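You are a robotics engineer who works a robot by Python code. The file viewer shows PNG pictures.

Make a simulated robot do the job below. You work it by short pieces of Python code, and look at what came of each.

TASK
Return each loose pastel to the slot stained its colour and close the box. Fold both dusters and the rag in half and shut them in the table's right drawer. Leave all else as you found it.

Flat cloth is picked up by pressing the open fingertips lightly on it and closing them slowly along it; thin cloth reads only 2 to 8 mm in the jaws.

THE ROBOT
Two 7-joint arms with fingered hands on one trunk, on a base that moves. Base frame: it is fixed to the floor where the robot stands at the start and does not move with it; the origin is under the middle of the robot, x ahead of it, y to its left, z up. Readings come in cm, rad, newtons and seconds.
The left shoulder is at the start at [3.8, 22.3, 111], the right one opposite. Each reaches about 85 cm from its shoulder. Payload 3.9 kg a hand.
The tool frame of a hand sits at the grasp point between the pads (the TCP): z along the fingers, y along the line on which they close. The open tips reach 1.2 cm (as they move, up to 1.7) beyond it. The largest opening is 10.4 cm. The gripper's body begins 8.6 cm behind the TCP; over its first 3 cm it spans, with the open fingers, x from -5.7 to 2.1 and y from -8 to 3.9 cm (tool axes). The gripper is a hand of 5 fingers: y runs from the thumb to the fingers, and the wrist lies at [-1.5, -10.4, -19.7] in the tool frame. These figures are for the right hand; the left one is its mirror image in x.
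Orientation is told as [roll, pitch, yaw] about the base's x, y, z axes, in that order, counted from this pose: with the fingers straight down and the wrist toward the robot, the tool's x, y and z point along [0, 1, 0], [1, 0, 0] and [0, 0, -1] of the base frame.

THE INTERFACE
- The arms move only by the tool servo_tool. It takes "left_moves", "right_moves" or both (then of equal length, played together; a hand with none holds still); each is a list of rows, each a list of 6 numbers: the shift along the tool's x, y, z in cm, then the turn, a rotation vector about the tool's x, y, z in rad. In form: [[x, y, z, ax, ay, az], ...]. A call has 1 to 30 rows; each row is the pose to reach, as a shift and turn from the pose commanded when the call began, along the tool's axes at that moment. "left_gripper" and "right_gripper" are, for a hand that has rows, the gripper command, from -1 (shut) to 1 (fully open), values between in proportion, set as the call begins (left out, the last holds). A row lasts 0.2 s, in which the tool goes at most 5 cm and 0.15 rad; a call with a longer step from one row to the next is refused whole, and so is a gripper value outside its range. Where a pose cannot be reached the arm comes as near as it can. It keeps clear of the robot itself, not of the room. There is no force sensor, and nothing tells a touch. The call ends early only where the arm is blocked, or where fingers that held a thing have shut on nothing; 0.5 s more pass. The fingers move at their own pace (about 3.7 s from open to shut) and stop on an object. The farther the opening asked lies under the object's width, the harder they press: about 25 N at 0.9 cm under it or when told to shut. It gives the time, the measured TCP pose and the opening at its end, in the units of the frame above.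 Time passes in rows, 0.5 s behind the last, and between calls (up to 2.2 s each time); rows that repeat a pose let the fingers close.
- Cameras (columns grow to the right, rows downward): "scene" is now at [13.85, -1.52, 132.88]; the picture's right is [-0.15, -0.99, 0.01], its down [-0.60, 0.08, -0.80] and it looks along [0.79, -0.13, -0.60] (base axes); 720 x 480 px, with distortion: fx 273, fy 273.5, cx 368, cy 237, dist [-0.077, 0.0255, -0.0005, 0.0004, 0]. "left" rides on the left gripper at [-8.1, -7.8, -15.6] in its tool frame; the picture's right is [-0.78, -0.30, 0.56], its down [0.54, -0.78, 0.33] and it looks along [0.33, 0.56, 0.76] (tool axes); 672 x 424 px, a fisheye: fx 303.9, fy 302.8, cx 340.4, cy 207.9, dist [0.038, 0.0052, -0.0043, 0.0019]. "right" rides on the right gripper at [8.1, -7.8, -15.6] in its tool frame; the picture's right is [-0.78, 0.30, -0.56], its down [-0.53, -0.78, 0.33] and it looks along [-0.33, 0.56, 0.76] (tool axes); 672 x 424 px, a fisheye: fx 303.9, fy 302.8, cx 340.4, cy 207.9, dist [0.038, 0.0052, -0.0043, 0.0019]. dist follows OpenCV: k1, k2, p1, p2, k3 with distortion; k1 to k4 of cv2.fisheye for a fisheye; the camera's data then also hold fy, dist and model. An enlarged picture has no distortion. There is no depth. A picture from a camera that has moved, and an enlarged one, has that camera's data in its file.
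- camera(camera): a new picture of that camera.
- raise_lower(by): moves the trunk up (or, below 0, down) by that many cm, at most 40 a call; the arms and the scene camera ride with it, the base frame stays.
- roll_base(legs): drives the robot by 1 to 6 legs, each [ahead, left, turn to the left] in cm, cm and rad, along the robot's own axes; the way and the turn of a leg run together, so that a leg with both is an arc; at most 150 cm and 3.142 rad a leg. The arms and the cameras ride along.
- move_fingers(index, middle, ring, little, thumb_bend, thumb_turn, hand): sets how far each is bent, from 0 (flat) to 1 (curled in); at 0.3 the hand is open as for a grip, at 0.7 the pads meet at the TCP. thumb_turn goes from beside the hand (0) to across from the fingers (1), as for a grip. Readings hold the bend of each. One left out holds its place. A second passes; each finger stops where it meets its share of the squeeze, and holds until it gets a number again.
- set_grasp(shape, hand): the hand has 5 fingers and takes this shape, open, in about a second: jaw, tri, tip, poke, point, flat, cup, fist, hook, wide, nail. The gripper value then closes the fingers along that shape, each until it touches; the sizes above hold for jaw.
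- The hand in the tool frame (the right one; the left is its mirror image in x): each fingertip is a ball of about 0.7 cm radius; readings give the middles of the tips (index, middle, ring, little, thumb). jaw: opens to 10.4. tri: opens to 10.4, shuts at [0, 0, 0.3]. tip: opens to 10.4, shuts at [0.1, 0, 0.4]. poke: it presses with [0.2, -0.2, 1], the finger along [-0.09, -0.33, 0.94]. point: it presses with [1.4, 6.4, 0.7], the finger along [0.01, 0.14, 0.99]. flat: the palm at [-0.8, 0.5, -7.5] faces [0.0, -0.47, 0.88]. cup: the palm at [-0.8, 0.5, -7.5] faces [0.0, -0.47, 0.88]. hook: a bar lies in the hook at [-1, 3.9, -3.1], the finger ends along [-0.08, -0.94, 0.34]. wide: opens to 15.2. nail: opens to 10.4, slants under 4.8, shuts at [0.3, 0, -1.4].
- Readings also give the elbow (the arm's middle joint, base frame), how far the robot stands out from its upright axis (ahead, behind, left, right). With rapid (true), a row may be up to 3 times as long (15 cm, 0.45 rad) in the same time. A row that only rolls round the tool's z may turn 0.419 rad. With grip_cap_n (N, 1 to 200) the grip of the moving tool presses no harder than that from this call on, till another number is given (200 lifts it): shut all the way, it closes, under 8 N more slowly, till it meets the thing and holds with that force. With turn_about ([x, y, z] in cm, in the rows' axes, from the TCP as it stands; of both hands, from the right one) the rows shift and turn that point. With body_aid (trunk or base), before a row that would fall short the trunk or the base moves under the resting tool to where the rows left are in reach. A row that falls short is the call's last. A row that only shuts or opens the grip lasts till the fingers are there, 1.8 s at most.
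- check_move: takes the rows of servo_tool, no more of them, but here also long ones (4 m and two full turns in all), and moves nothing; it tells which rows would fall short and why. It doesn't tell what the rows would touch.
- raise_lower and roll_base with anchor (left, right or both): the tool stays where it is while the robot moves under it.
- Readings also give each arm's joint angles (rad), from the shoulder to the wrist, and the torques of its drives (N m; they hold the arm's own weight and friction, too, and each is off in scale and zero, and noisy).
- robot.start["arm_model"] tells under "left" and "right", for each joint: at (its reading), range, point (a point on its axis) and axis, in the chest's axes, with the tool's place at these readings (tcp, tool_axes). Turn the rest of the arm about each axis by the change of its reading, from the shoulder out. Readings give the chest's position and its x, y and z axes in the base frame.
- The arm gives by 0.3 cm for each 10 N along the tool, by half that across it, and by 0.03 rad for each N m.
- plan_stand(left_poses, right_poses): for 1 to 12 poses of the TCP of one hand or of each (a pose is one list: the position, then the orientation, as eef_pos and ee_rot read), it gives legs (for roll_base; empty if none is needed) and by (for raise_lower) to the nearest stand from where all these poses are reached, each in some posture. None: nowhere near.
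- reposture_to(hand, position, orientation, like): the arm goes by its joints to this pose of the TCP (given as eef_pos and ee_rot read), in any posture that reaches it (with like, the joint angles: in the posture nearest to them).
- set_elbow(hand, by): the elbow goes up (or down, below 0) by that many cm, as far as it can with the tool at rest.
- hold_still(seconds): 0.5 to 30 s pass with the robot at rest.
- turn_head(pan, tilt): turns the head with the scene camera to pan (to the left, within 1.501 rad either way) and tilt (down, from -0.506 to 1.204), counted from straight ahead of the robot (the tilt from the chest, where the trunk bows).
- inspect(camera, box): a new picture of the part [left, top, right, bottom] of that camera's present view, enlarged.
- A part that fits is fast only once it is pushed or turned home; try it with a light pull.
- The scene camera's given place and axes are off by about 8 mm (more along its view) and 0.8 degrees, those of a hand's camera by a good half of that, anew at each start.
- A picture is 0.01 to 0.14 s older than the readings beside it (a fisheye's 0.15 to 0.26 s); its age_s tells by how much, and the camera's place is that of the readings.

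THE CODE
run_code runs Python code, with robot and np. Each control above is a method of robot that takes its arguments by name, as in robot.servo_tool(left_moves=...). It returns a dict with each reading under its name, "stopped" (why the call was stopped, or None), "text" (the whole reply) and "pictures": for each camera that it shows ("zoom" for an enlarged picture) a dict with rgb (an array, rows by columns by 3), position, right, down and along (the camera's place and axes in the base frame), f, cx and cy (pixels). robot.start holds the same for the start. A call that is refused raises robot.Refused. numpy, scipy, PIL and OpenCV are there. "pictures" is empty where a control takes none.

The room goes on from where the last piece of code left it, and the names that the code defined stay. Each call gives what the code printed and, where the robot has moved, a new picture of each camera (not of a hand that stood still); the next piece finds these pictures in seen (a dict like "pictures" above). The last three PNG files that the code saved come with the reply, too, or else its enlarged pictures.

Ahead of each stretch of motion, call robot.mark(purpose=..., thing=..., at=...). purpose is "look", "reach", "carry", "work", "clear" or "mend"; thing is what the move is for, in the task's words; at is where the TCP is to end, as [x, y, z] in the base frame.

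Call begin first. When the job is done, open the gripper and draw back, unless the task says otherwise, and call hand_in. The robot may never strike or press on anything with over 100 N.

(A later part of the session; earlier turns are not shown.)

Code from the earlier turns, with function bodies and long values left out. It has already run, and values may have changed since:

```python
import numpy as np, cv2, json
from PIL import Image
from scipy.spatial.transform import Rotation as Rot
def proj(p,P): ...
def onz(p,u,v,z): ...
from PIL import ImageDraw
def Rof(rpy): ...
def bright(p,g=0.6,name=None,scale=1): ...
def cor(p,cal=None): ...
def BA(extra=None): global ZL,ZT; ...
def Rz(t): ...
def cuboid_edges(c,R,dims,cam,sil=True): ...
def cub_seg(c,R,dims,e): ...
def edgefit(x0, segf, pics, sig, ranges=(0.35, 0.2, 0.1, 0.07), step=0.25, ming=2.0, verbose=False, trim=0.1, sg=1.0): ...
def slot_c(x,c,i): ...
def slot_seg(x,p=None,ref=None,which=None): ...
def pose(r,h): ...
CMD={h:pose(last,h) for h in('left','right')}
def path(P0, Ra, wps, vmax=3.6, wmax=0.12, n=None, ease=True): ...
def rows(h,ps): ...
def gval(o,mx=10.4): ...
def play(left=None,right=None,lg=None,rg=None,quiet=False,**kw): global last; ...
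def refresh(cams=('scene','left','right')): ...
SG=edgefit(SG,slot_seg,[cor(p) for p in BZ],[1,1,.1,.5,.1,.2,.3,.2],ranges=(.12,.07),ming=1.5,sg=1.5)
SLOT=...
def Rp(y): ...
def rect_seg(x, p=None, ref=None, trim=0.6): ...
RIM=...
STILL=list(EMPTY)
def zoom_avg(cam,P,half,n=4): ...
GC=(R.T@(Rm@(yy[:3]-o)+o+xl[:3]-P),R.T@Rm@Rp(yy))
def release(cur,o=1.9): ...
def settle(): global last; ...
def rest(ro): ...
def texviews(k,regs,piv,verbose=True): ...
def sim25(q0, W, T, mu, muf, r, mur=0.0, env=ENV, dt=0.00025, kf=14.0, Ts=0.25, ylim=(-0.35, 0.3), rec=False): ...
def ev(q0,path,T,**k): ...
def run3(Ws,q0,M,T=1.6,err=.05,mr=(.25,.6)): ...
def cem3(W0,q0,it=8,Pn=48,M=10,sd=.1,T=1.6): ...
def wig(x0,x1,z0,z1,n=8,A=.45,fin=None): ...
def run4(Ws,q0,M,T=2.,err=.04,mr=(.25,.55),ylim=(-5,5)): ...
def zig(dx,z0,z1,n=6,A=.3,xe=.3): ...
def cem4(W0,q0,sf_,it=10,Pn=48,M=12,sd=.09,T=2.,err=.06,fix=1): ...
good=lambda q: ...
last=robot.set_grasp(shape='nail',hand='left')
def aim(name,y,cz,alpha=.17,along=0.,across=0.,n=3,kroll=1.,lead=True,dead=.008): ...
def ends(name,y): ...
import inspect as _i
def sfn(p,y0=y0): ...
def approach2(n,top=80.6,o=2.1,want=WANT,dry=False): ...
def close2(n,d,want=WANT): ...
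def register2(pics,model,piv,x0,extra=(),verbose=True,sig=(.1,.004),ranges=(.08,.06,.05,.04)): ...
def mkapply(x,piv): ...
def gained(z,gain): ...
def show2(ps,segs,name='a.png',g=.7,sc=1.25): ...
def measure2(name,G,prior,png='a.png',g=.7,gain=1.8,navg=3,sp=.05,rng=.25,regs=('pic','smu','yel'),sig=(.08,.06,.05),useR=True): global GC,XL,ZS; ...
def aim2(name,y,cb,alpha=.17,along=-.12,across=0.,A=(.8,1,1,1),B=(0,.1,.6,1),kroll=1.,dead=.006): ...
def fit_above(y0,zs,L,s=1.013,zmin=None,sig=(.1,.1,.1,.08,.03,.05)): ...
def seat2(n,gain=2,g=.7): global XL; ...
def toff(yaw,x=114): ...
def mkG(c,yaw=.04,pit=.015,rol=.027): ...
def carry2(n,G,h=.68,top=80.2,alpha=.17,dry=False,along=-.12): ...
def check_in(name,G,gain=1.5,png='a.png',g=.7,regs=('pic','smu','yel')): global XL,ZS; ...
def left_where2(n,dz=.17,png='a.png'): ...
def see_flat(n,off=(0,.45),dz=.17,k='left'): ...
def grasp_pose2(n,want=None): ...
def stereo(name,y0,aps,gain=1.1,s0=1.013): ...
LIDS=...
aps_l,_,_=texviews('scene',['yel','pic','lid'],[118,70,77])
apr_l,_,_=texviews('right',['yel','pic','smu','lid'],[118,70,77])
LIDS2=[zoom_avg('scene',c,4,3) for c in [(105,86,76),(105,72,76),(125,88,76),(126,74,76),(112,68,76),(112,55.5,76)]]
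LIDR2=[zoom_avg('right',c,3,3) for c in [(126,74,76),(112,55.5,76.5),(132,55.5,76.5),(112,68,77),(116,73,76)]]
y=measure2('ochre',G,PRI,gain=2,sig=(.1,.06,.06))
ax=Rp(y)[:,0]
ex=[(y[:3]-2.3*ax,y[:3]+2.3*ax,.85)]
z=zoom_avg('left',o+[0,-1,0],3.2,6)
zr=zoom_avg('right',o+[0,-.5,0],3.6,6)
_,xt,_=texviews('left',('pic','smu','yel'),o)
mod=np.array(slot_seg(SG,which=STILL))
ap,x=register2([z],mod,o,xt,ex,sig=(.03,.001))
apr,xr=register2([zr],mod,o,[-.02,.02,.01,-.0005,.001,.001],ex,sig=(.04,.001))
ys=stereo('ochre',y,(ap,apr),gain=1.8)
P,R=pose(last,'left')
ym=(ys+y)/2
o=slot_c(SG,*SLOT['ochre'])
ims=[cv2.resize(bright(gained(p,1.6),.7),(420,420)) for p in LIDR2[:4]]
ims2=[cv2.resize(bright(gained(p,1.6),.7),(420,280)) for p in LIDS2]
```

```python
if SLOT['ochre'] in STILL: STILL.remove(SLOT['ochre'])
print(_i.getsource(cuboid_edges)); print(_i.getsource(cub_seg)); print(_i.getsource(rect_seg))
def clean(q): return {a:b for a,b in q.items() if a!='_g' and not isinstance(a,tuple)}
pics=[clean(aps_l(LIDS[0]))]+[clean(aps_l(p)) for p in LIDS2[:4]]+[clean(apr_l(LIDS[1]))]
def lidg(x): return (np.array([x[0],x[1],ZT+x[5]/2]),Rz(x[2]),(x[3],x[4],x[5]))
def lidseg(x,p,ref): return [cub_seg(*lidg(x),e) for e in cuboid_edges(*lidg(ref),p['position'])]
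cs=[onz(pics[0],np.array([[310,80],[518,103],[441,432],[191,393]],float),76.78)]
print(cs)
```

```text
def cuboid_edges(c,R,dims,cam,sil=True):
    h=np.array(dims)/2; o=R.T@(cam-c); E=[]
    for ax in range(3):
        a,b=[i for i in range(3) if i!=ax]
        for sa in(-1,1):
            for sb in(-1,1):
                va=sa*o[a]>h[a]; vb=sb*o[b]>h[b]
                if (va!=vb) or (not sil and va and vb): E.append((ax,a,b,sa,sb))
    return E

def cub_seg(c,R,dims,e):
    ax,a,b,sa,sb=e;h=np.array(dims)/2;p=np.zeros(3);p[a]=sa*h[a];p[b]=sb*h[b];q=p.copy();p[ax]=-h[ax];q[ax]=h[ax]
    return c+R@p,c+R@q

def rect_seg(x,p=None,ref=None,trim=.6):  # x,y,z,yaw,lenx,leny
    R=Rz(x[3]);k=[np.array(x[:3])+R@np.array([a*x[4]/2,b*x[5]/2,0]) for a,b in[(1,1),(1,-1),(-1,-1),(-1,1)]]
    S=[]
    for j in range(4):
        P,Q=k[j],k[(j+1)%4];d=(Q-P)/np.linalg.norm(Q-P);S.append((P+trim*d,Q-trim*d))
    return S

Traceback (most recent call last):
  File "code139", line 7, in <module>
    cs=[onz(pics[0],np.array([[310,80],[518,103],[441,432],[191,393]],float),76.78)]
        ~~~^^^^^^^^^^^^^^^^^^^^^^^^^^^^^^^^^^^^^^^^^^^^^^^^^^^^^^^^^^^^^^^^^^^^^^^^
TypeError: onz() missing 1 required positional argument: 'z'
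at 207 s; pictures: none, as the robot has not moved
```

```python
cs=np.array([onz(pics[0],u,v,76.78) for u,v in [[310,80],[518,103],[441,432],[191,393]]]); print(cs)
c=cs.mean(0); ax=(cs[0]+cs[1]-cs[2]-cs[3])/2; x0=[c[0],c[1],np.arctan2(ax[1],ax[0]),np.linalg.norm(ax),np.linalg.norm(cs[0]+cs[3]-cs[1]-cs[2])/2,1.41]; print(x0)
LID=edgefit(x0,lidseg,pics,(.3,.3,.03,.3,.3,.15),ranges=(.25,.15,.1,.07),verbose=True,ming=1.5,step=.3); print(LID.round(3).tolist())
show2([pics[0],pics[5]],lambda p:lidseg(LID,p,LID),sc=1.2)
```

```text
[[123.96  87.57  76.78]
 [125.76  74.31  76.78]
 [104.6   71.5   76.78]
 [102.97  84.8   76.78]]
[np.float64(114.32264123170884), np.float64(79.54728941402772), np.float64(0.13141773663309864), np.float64(21.26044773460315), np.float64(13.390717469607265), 1.41]
  n [236, 44, 35, 46, 43, 47] med [0.004, 0.008, 0.006, 0.005, 0.012, 0.016]
[114.341, 79.631, 0.126, 21.228, 13.29, 1.439]
at 207 s; pictures: a.png
```

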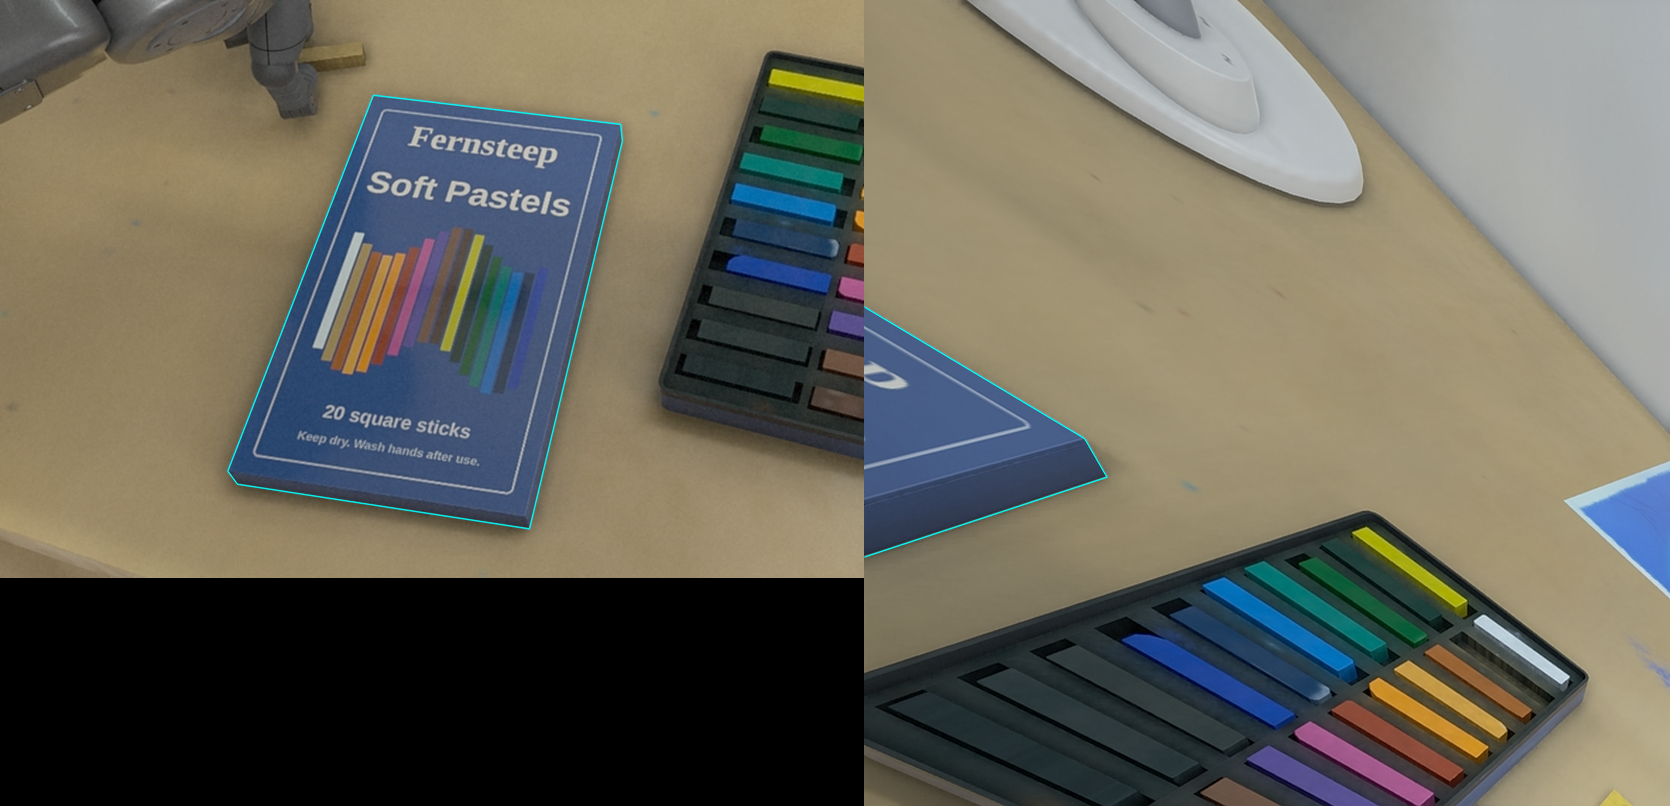

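```python
bp=[clean(aps_l(LIDS[2])),clean(apr_l(LIDS[3]))]+[clean(aps_l(p)) for p in LIDS2[4:]]+[clean(apr_l(p)) for p in LIDR2[1:3]]
def boxseg(x,p,ref):
    S=[]
    for a,b in lidseg(x,p,ref):
        L=np.linalg.norm(b-a)
        if L>3:
            u=(b-a)/L; S.append((a+.6*u,b-.6*u))
    return S
x0=[RIM[0],RIM[1],RIM[3],20.55,12.7,2.0]
BOX=edgefit(x0,boxseg,bp,(.2,.2,.02,.3,.3,.15),ranges=(.15,.1,.07),verbose=True,ming=1.5,step=.3); print(BOX.round(3).tolist(),RIM,SG)
show2([gained(bp[4],1.6),gained(bp[5],1.6)],lambda p:boxseg(BOX,p,BOX),sc=1.2)
show2([gained(bp[0],1.6),gained(bp[1],1.6)],lambda p:boxseg(BOX,p,BOX),'b.png',sc=1.2)
```

```text
n [204, 196, 30, 25, 24, 20] med [0.006, 0.011, 0.002, 0.004, 0.019, 0.018]
[121.973, 61.824, 0.01, 20.608, 12.703, 2.026] [122.04  61.82  77.36   0.01  20.53  12.74] [121.98  61.72   0.01  76.91   1.94   1.09   5.45   2.93]
at 207 s; pictures: a.png, b.png
```

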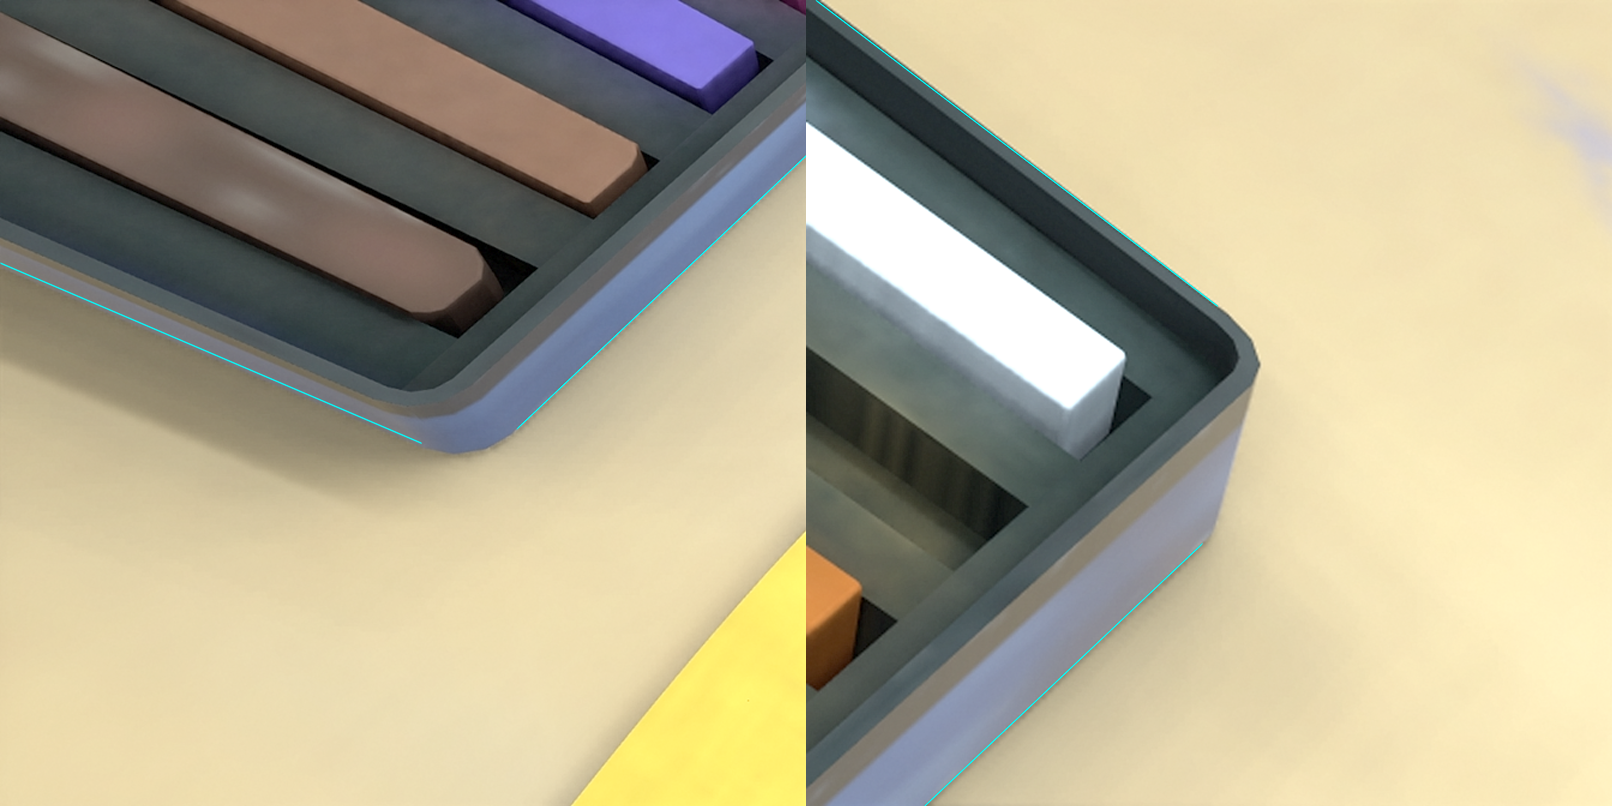

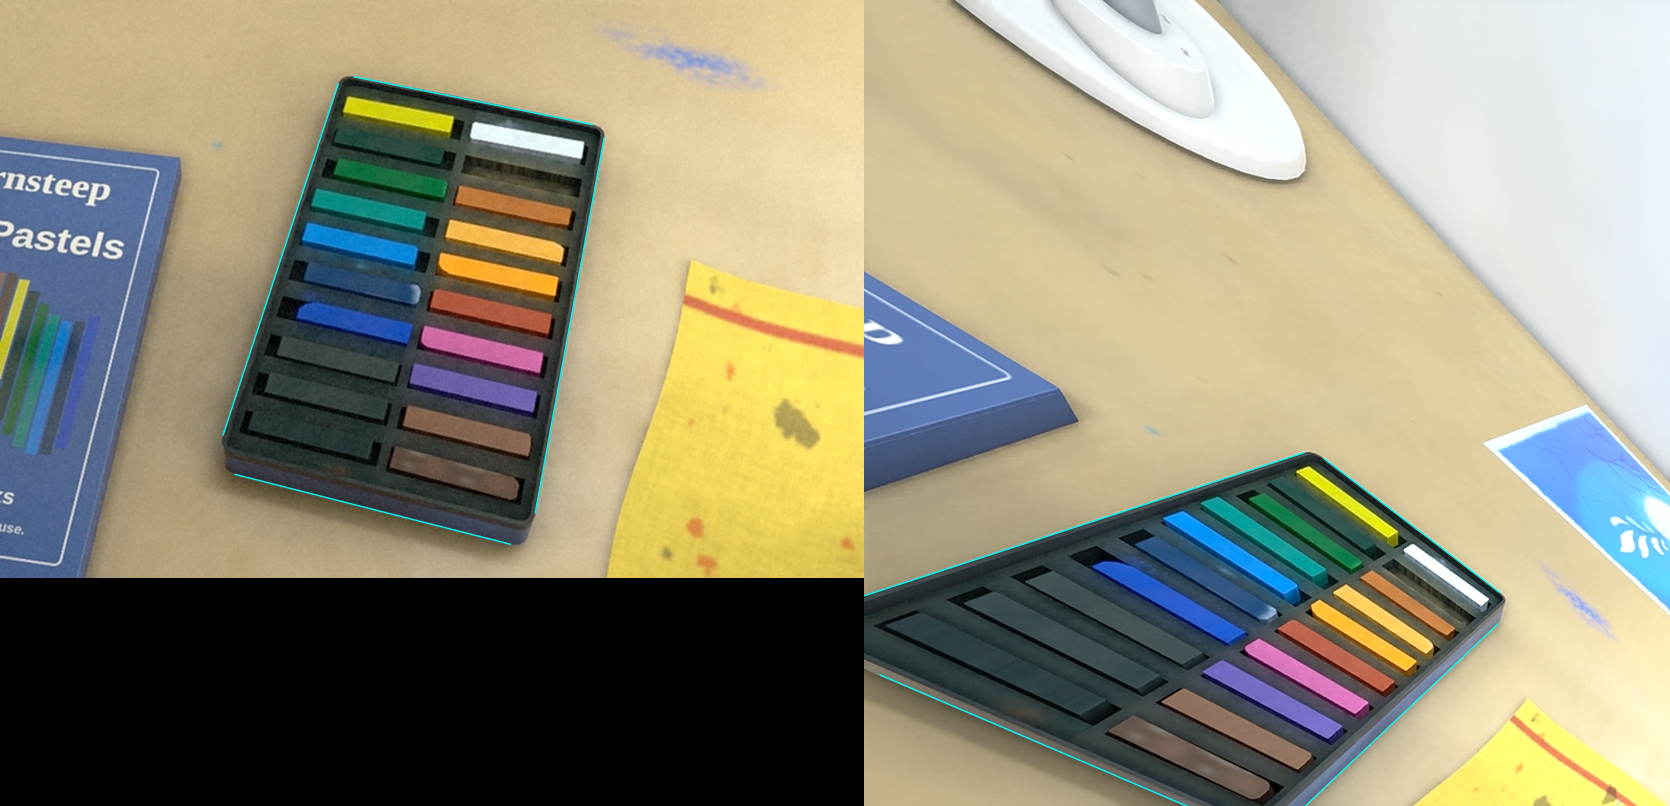

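```python
yl=LID[2]-np.pi/2; Rl=Rof([0,0,yl]); OFFL=np.array([.38,-.58,.18])
hov=np.array([LID[0],LID[1],79.6])-OFFL
P,R=CMD['left']; Rm=lambda a:Rot.from_rotvec(a*Rot.from_matrix(Rl@R.T).as_rotvec()).as_matrix()@R
ps=path(P,R,[(P+[-1.5,2,2.6],Rm(.1)),((P+hov)/2+[0,0,3],Rm(.55)),(hov,Rl)],3.6,.13)
print(len(ps),robot.check_move(left_moves=rows('left',ps+[(hov-[0,0,4.3],Rl),(np.array([121.6,62.2,78.5]),Rof([0,0,-1.56])),(np.array([121.6,62.2,76.2]),Rof([0,0,-1.56]))]))['text'])
robot.mark(purpose='reach',thing='box lid',at=(hov-[0,0,4]).tolist())
play(left=ps,lg=1,grip_cap_n=8)
last=robot.set_grasp(shape='wide',hand='left'); print(last['left_fingertips'],last['left_opening'],last['left_bend'])
```

```text
17 every row is in reach
left fingertips at the last pose, as now bent (base frame): [[121.3, 60.7, 77.6], [122.4, 62.6, 81.0], [124.0, 62.9, 81.9], [125.1, 63.1, 82.5], [121.2, 63.7, 77.8]]
left at [113.89  80.22  79.51] rpy [0.004, -0.005, -1.442] err [-0.07  0.01  0.09] [-0.004, -0.005, 0.003] open 9.01 elb [89.0, 108.0, 101.7] t 211.4
[[-0.63, 8.19, -1.29], [1.14, 8.01, -1.1], [2.91, 7.59, -1.16], [4.66, 6.85, -2.81], [-0.1, -8.25, -1.38]] 14.99 [0.14, 0.18, 0.19, 0.14, 0.0, 1.0]
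at 213 s; pictures: scene, left
```

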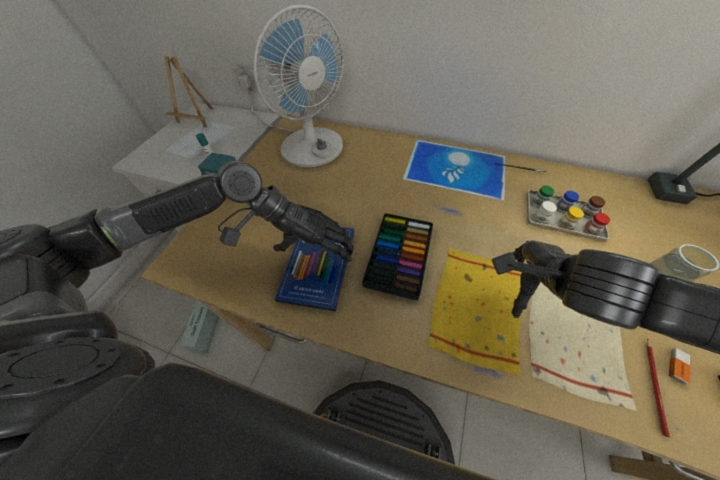

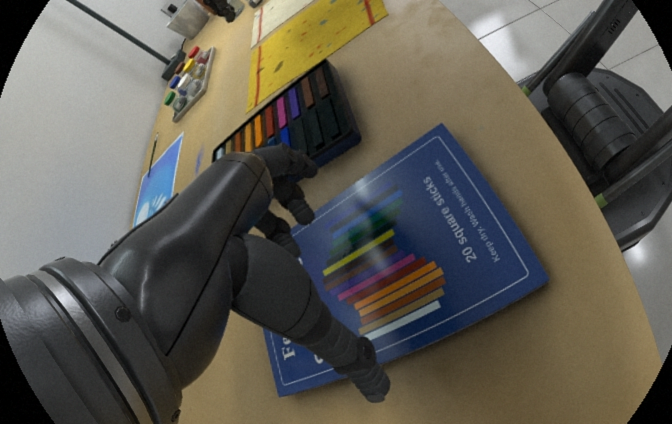

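```python
refresh(); P,R=pose(last,'left')
apl,xl,pl=texviews('left',['lid','yel','pic'],[LID[0],LID[1],76.8])
c=np.array([LID[0],LID[1],ZT+1.44]); print('lid top centre in tool',R.T@(c+xl[:3]-P),'offset true-told',-xl[:3])
aps_,_,_=texviews('scene',['yel','pic'],[118,70,77]); apr_,_,_=texviews('right',['yel','pic','smu'],[118,70,77])
ft=np.array(last['left_fingertips']); W=np.array([P-xl[:3]+R@f for f in ft]); print(W)
def circ(c,p,r=.7,n=16):
    d=c-p['position']; d/=np.linalg.norm(d); a=np.cross(d,[0,0,1.]); a/=np.linalg.norm(a); b=np.cross(d,a); t=np.linspace(0,2*np.pi,n+1); X=c+r*(np.cos(t)[:,None]*a+np.sin(t)[:,None]*b); return list(zip(X[:-1],X[1:]))
zs=[gained(clean(apl(zoom_avg('left',W[1],4,2))),1.6),gained(clean(apl(zoom_avg('left',W[4],3,2))),1.6)]
show2(zs,lambda p:sum([circ(w,p) for w in W],[])+lidseg(LID,p,LID))
zs=[gained(clean(aps_(zoom_avg('scene',(W[1]+W[4])/2,9,2))),1.6),gained(clean(apr_(zoom_avg('right',W[1],4,2))),1.6)]
show2(zs,lambda p:sum([circ(w,p) for w in W],[])+lidseg(LID,p,LID),'b.png',sc=1.2)
```

```text
lid 22 [-0.44  0.55]; yel 11 [-0.49  0.98]; pic 14 [-0.99  0.96]; texreg [-0.42  0.51 -0.12] [0.004, -0.0001, 0.0009] med 0.016
lid top centre in tool [0.01 0.06 2.82] offset true-told [ 0.42 -0.51  0.12]
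yel 43 [-0.01  0.01]; pic 30 [-0.02  0.01]; texreg [-0.01 -0.    0.02] [0.001, 0.0003, 0.0001] med 0.01
yel 49 [-0.    0.02]; pic 25 [-0.02  0.02]; smu 5 [0.   0.04]; texreg [-0.01  0.02  0.  ] [-0.0001, 0.0003, 0.0002] med 0.009
[[114.73  71.51  80.96]
 [116.46  71.91  80.77]
 [118.16  72.56  80.84]
 [119.8   73.52  82.49]
 [113.14  87.88  80.97]]
at 213 s; pictures: a.png, b.png
```

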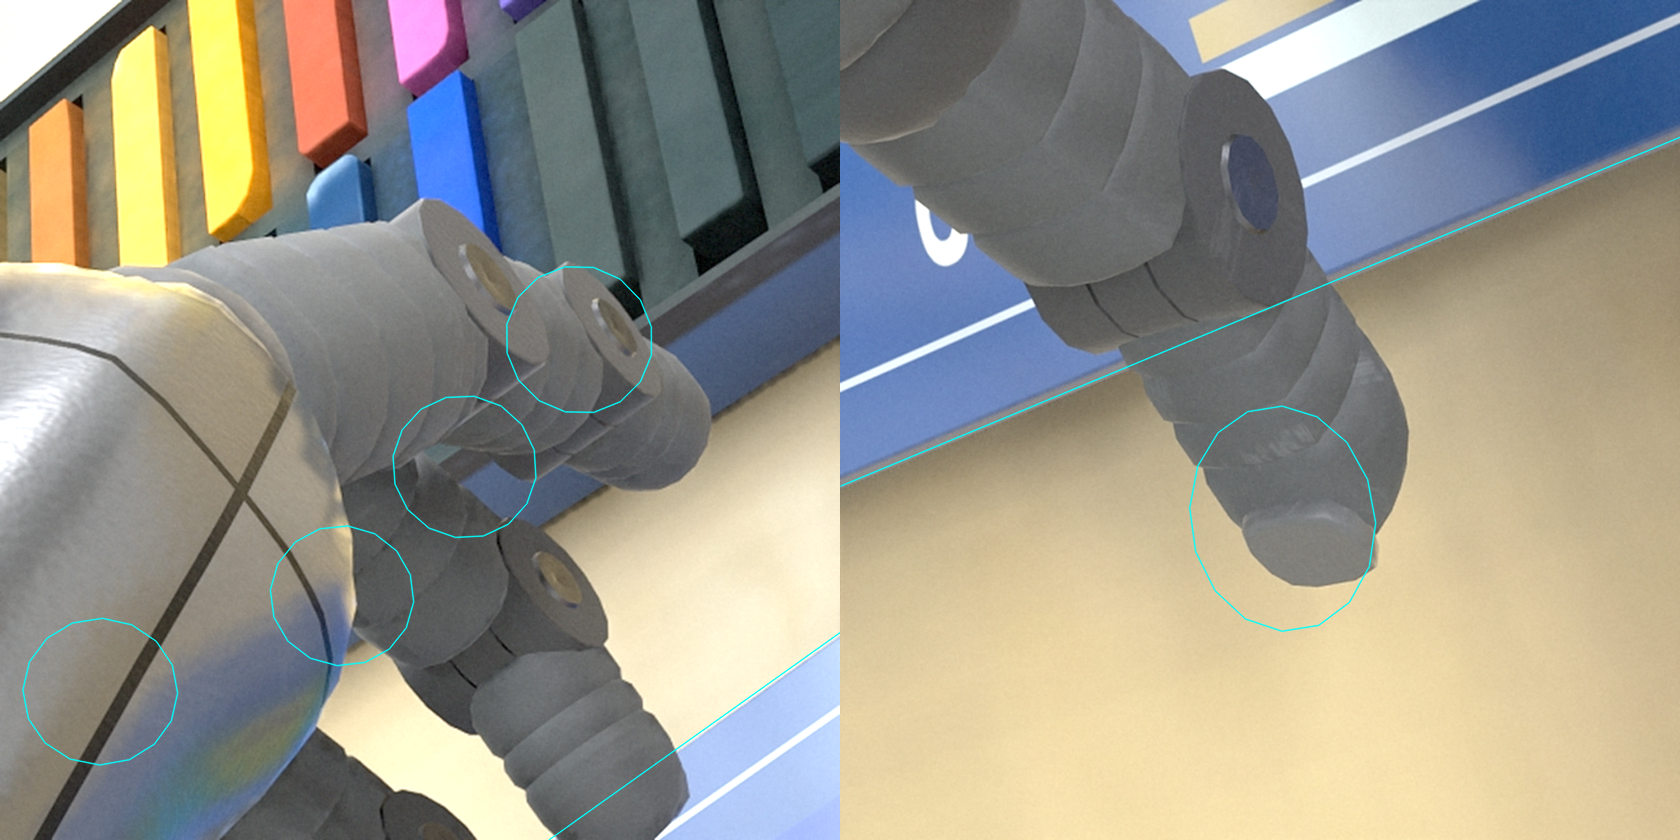

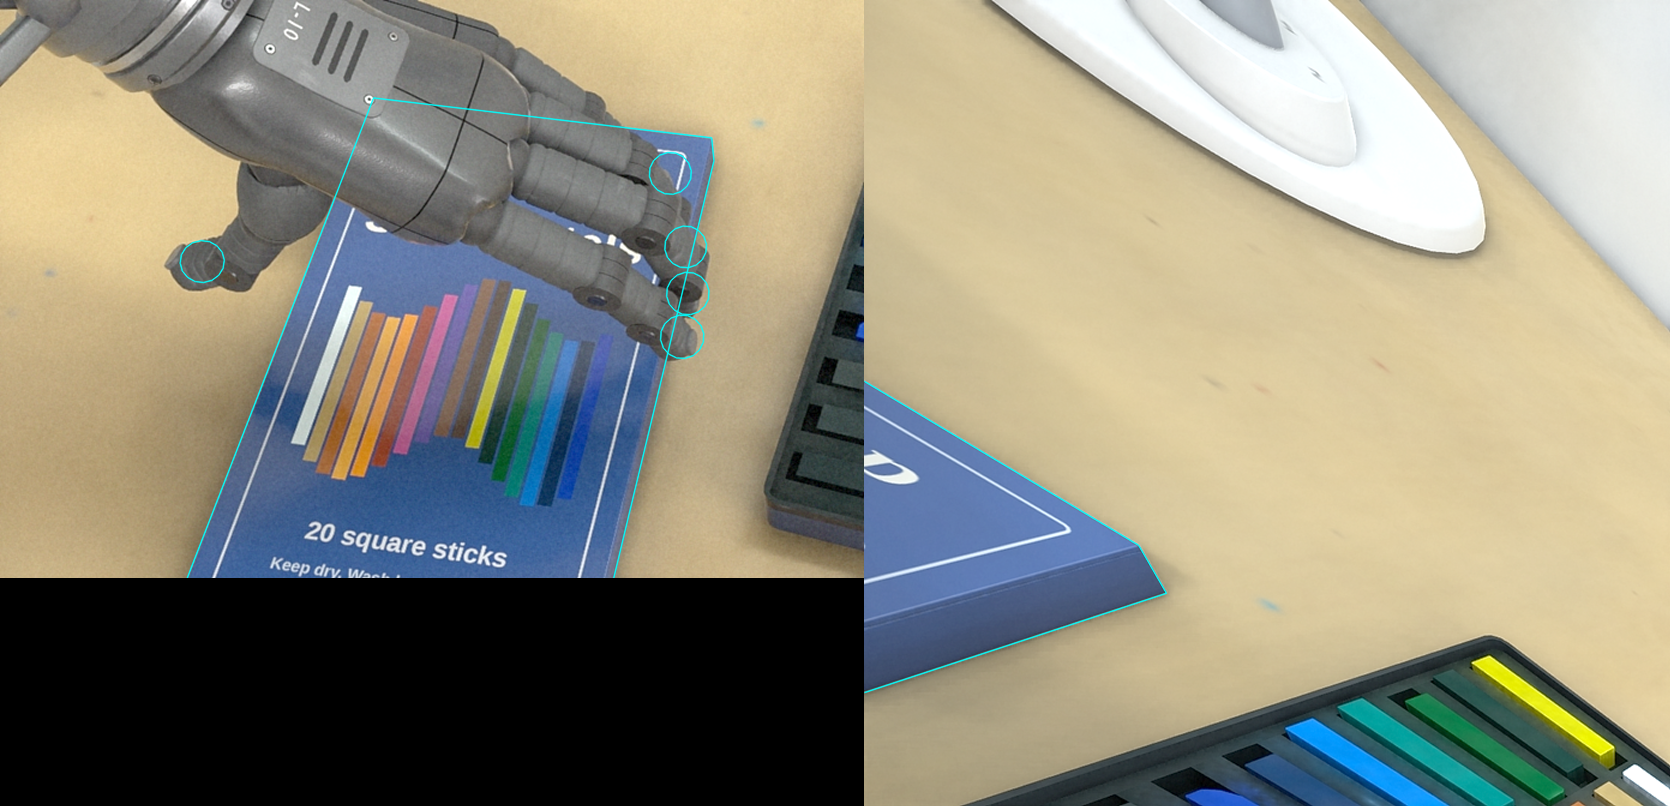

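```python
zt=gained(clean(aps_(zoom_avg('scene',W[4]+[0,-1.5,1.5],3.5,3))),2); zi=gained(clean(aps_(zoom_avg('scene',W[0]+[0,1.5,1.5],3.5,3))),2)
Pt=P-xl[:3]
def planeview(p,x,y0,y1,z0,z1,s=70):
    ys=np.arange(y0,y1,1/s); zs_=np.arange(z0,z1,1/s); Y,Z=np.meshgrid(ys,zs_); X=Pt+np.stack([np.full(Y.size,x),Y.ravel(),Z.ravel()],1)@R.T
    uv=proj(p,X).astype(np.float32); im=cv2.remap(bright(p,.8),uv[:,0].reshape(Y.shape),uv[:,1].reshape(Y.shape),cv2.INTER_CUBIC)
    im=Image.fromarray(im); d=ImageDraw.Draw(im,'RGBA')
    for v in np.arange(np.ceil(y0),y1): d.line([((v-y0)*s,0),((v-y0)*s,im.size[1])],fill=(0,255,255,90)); d.text(((v-y0)*s+2,2),'%g'%v,fill=(255,255,255))
    for v in np.arange(np.ceil(z0),z1): d.line([(0,(v-z0)*s),(im.size[0],(v-z0)*s)],fill=(0,255,255,90)); d.text((2,(v-z0)*s+2),'%g'%v,fill=(255,255,255))
    return np.array(im)
Image.fromarray(np.hstack([planeview(zt,-.9,-11,-2,-9,2),planeview(zi,-1.4,2,11,-9,2)])).save('a.png')
```

```text
at 213 s; pictures: a.png
```

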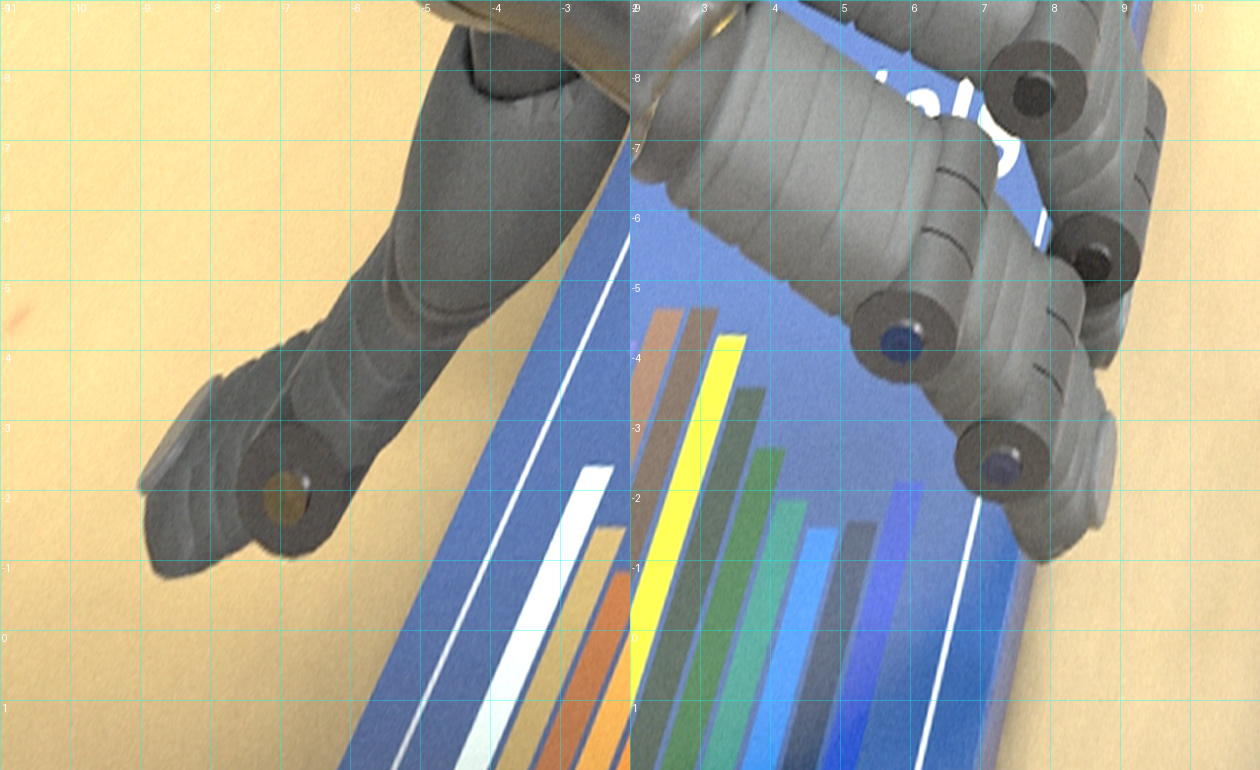

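```python
P,R=CMD['left']; Pm,Rm_=pose(last,'left')
tgt_true=np.array([LID[0],LID[1],76.05])-R@np.array([0.1,-.15,0])
dd=tgt_true-(Pm-xl[:3])
play(left=[(P+np.r_[dd[:2]*a,dd[2]*b],R) for a,b in((.7,.3),(1,.65),(1,.9),(1,1))],lg=gval(14.5,15.2))
print(last['left_fingertips'],last['left_opening'],last['left_bend'])
refresh(); P,R=pose(last,'left'); W=np.array([P-xl[:3]+R@f for f in np.array(last['left_fingertips'])])
print((W-[LID[0],LID[1],ZT])@Rz(LID[2]))
zs=[gained(clean(aps_(zoom_avg('scene',(W[1]+W[4])/2,9,2))),1.6),gained(clean(apl(zoom_avg('left',W[4],3,2))),1.6)]
show2(zs,lambda p:sum([circ(w,p) for w in W],[])+lidseg(LID,p,LID),sc=1.2)
```

```text
left at [113.83  79.95  75.86] rpy [0.004, -0.005, -1.442] err [-0.08 -0.02  0.02] [-0.004, -0.005, 0.003] open 14.76 elb [89.1, 107.4, 100.2] t 213.9
[[-0.62, 7.86, -1.09], [1.14, 8.01, -1.1], [2.73, 8.0, -1.4], [4.48, 7.49, -3.46], [-0.06, -8.03, -1.27]] 14.76 [0.17, 0.18, 0.15, 0.02, 0.0, 1.0]
[[-0.71 -8.04  1.74]
 [ 1.05 -8.18  1.76]
 [ 2.63 -8.17  2.06]
 [ 4.37 -7.64  4.13]
 [-0.21  7.85  1.84]]
at 214 s; pictures: scene, left, a.png
```

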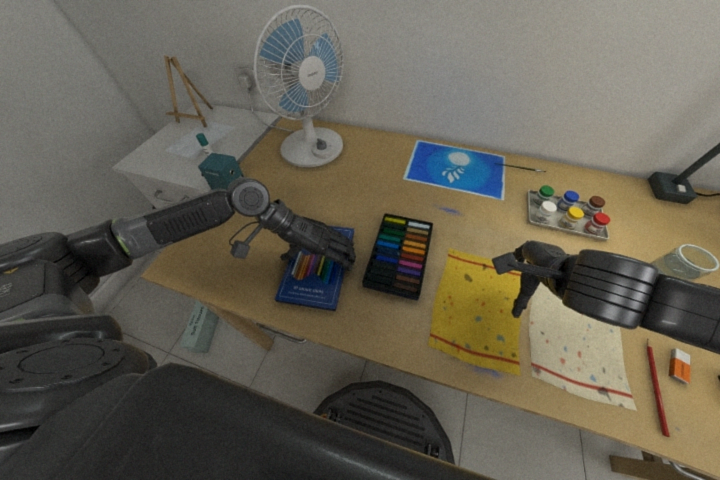

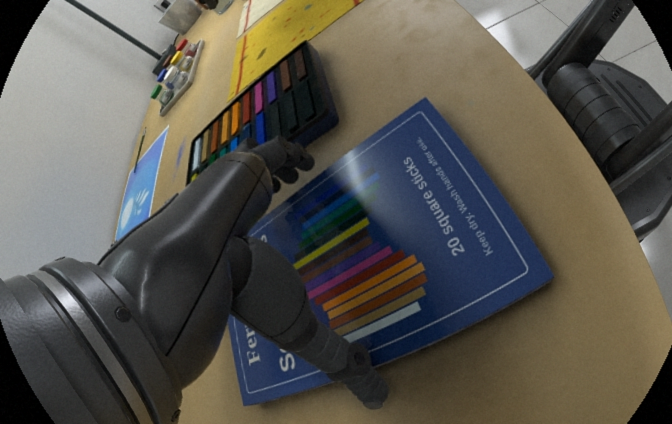

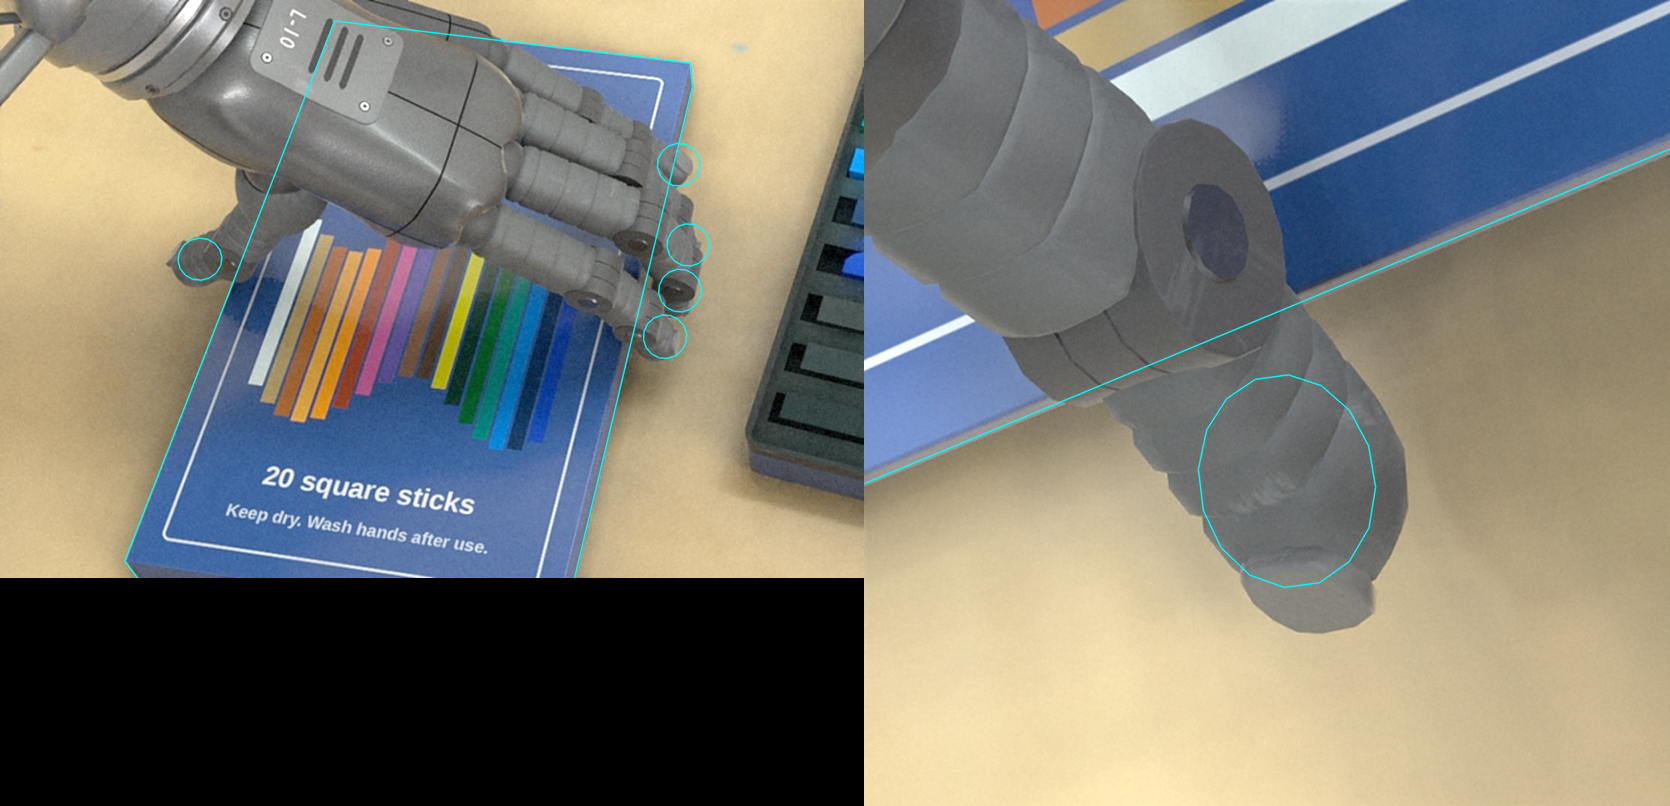

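```python
P,R=CMD['left']
play(left=[(P+[0,0,-.45],R)])
P,R=CMD['left']; play(left=[(P,R)],lg=-1,grip_cap_n=6)
print(last['left_fingertips'],last['left_opening'],last['left_bend'])
refresh(); P,R=pose(last,'left'); W=np.array([P-xl[:3]+R@f for f in np.array(last['left_fingertips'])])
print((W-[LID[0],LID[1],ZT])@Rz(LID[2]))
zs=[gained(clean(aps_(zoom_avg('scene',[LID[0],LID[1],76.8],12,2))),1.6),gained(clean(apl(zoom_avg('left',W[4],3,2))),1.6)]
show2(zs,lambda p:sum([circ(w,p) for w in W],[])+lidseg(LID,p,LID),sc=1.2)
```

```text
left at [113.86  79.92  75.43] rpy [0.004, -0.005, -1.442] err [-0.05 -0.05  0.04] [-0.004, -0.005, 0.003] open 14.76 elb [89.1, 107.4, 100.0] t 214.6
left at [113.9   79.99  75.78] rpy [0.007, -0.002, -1.443] err [-0.01  0.02  0.39] [-0.001, -0.007, 0.002] open 12.95 elb [89.2, 107.4, 100.1] t 217.2
[[-0.59, 7.35, -0.67], [1.06, 6.9, 0.07], [2.7, 6.9, -0.44], [4.3, 6.01, -2.09], [-0.1, -7.64, -0.81]] 12.95 [0.22, 0.25, 0.24, 0.27, 0.0, 1.0]
[[-0.62 -7.5   1.21]
 [ 1.03 -7.05  0.48]
 [ 2.67 -7.04  1.  ]
 [ 4.26 -6.15  2.66]
 [-0.16  7.49  1.33]]
at 217 s; pictures: scene, left, a.png
```

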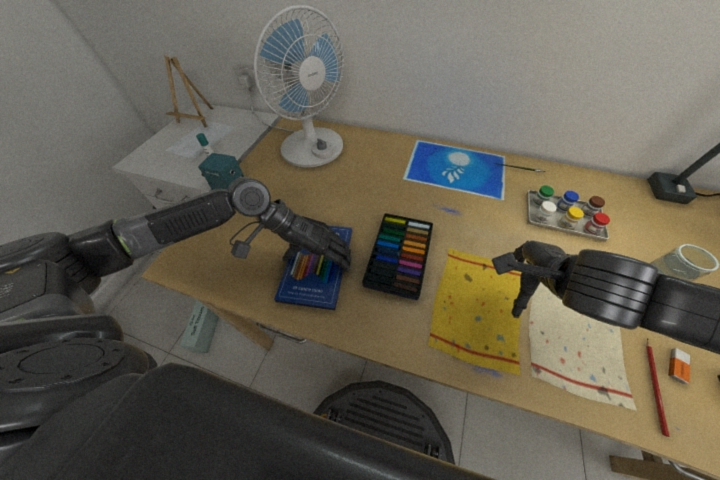

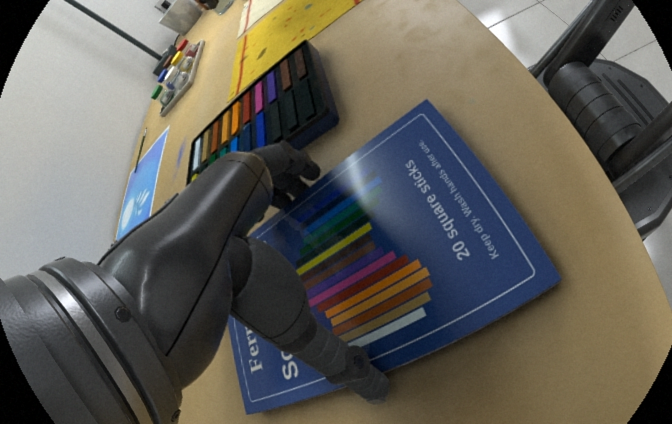

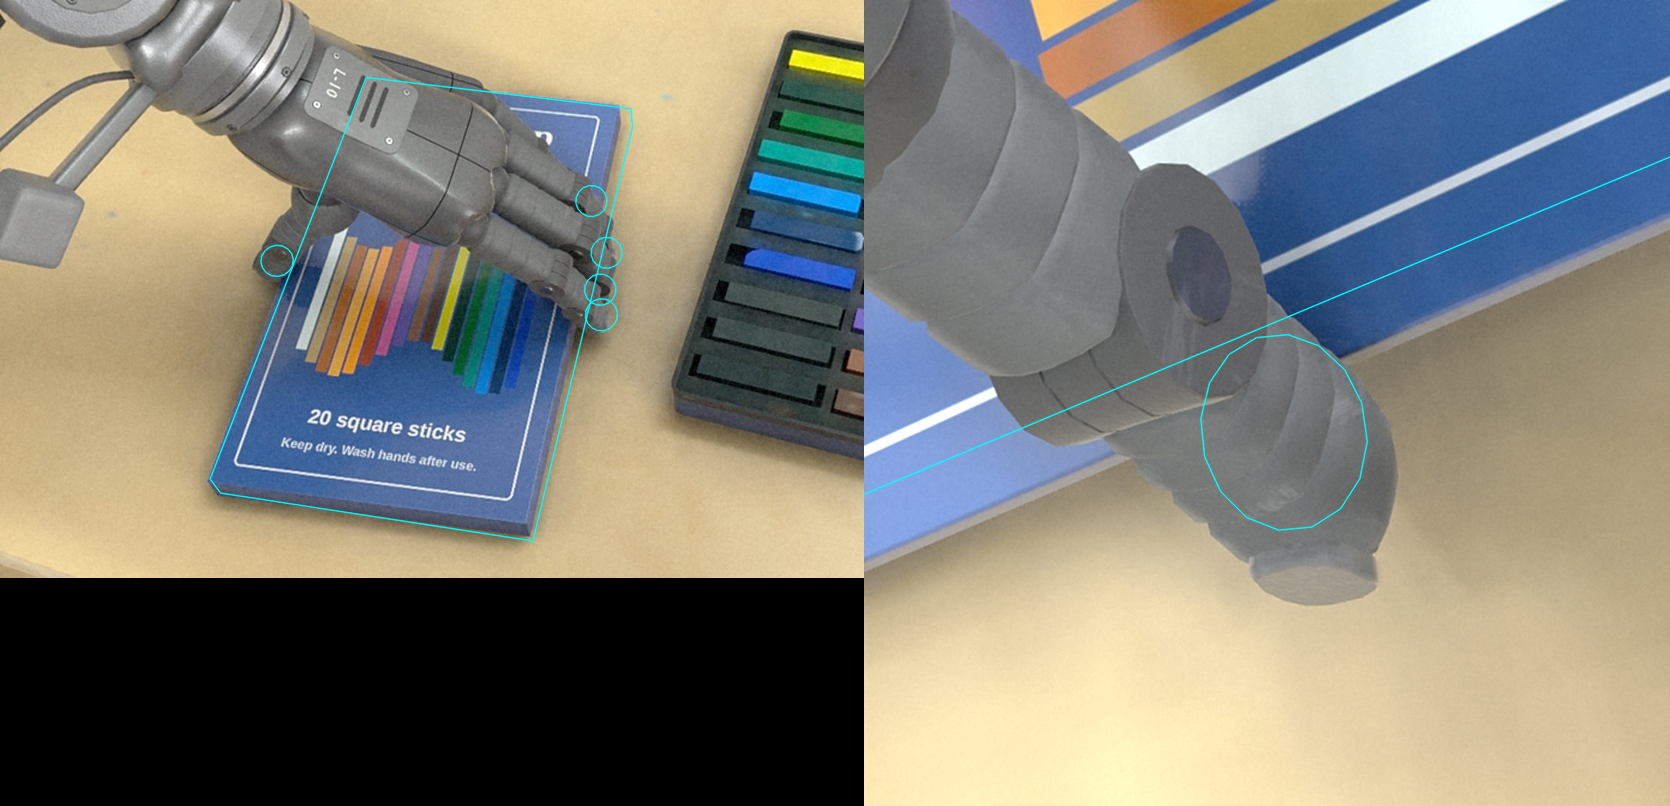

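```python
P,R=CMD['left']
robot.mark(purpose='carry',thing='box lid',at=[121.6,62.2,76.3])
play(left=[(P+[0,0,d],R) for d in(.4,.9,1.5,2.2,2.9,3.3)])
print(last['left_fingertips'],last['left_opening'],last['left_bend'])
refresh()
zs=[gained(clean(aps_(zoom_avg('scene',[LID[0],LID[1],78],12,2))),1.6),gained(clean(apr_(zoom_avg('right',[124,74,78],4,2))),1.6)]
show2(zs,lambda p:lidseg(LID,p,LID),sc=1.2)
```

```text
left at [113.85  80.01  78.23] rpy [0.003, 0.002, -1.442] err [-0.06  0.04 -0.46] [0.002, -0.003, 0.003] open 10.88 elb [89.1, 107.7, 101.0] t 218.5
STOPPED stopped in row 5 (left hand): the held thing left the tool; the commanded pose is now the measured one
[[-0.6, 6.66, -0.15], [1.17, 5.24, 0.38], [2.68, 6.29, -0.16], [4.31, 5.41, -1.74], [-0.04, -6.65, -0.22]] 10.88 [0.26, 0.36, 0.27, 0.33, 0.12, 1.0]
at 222 s; pictures: scene, left, a.png
```

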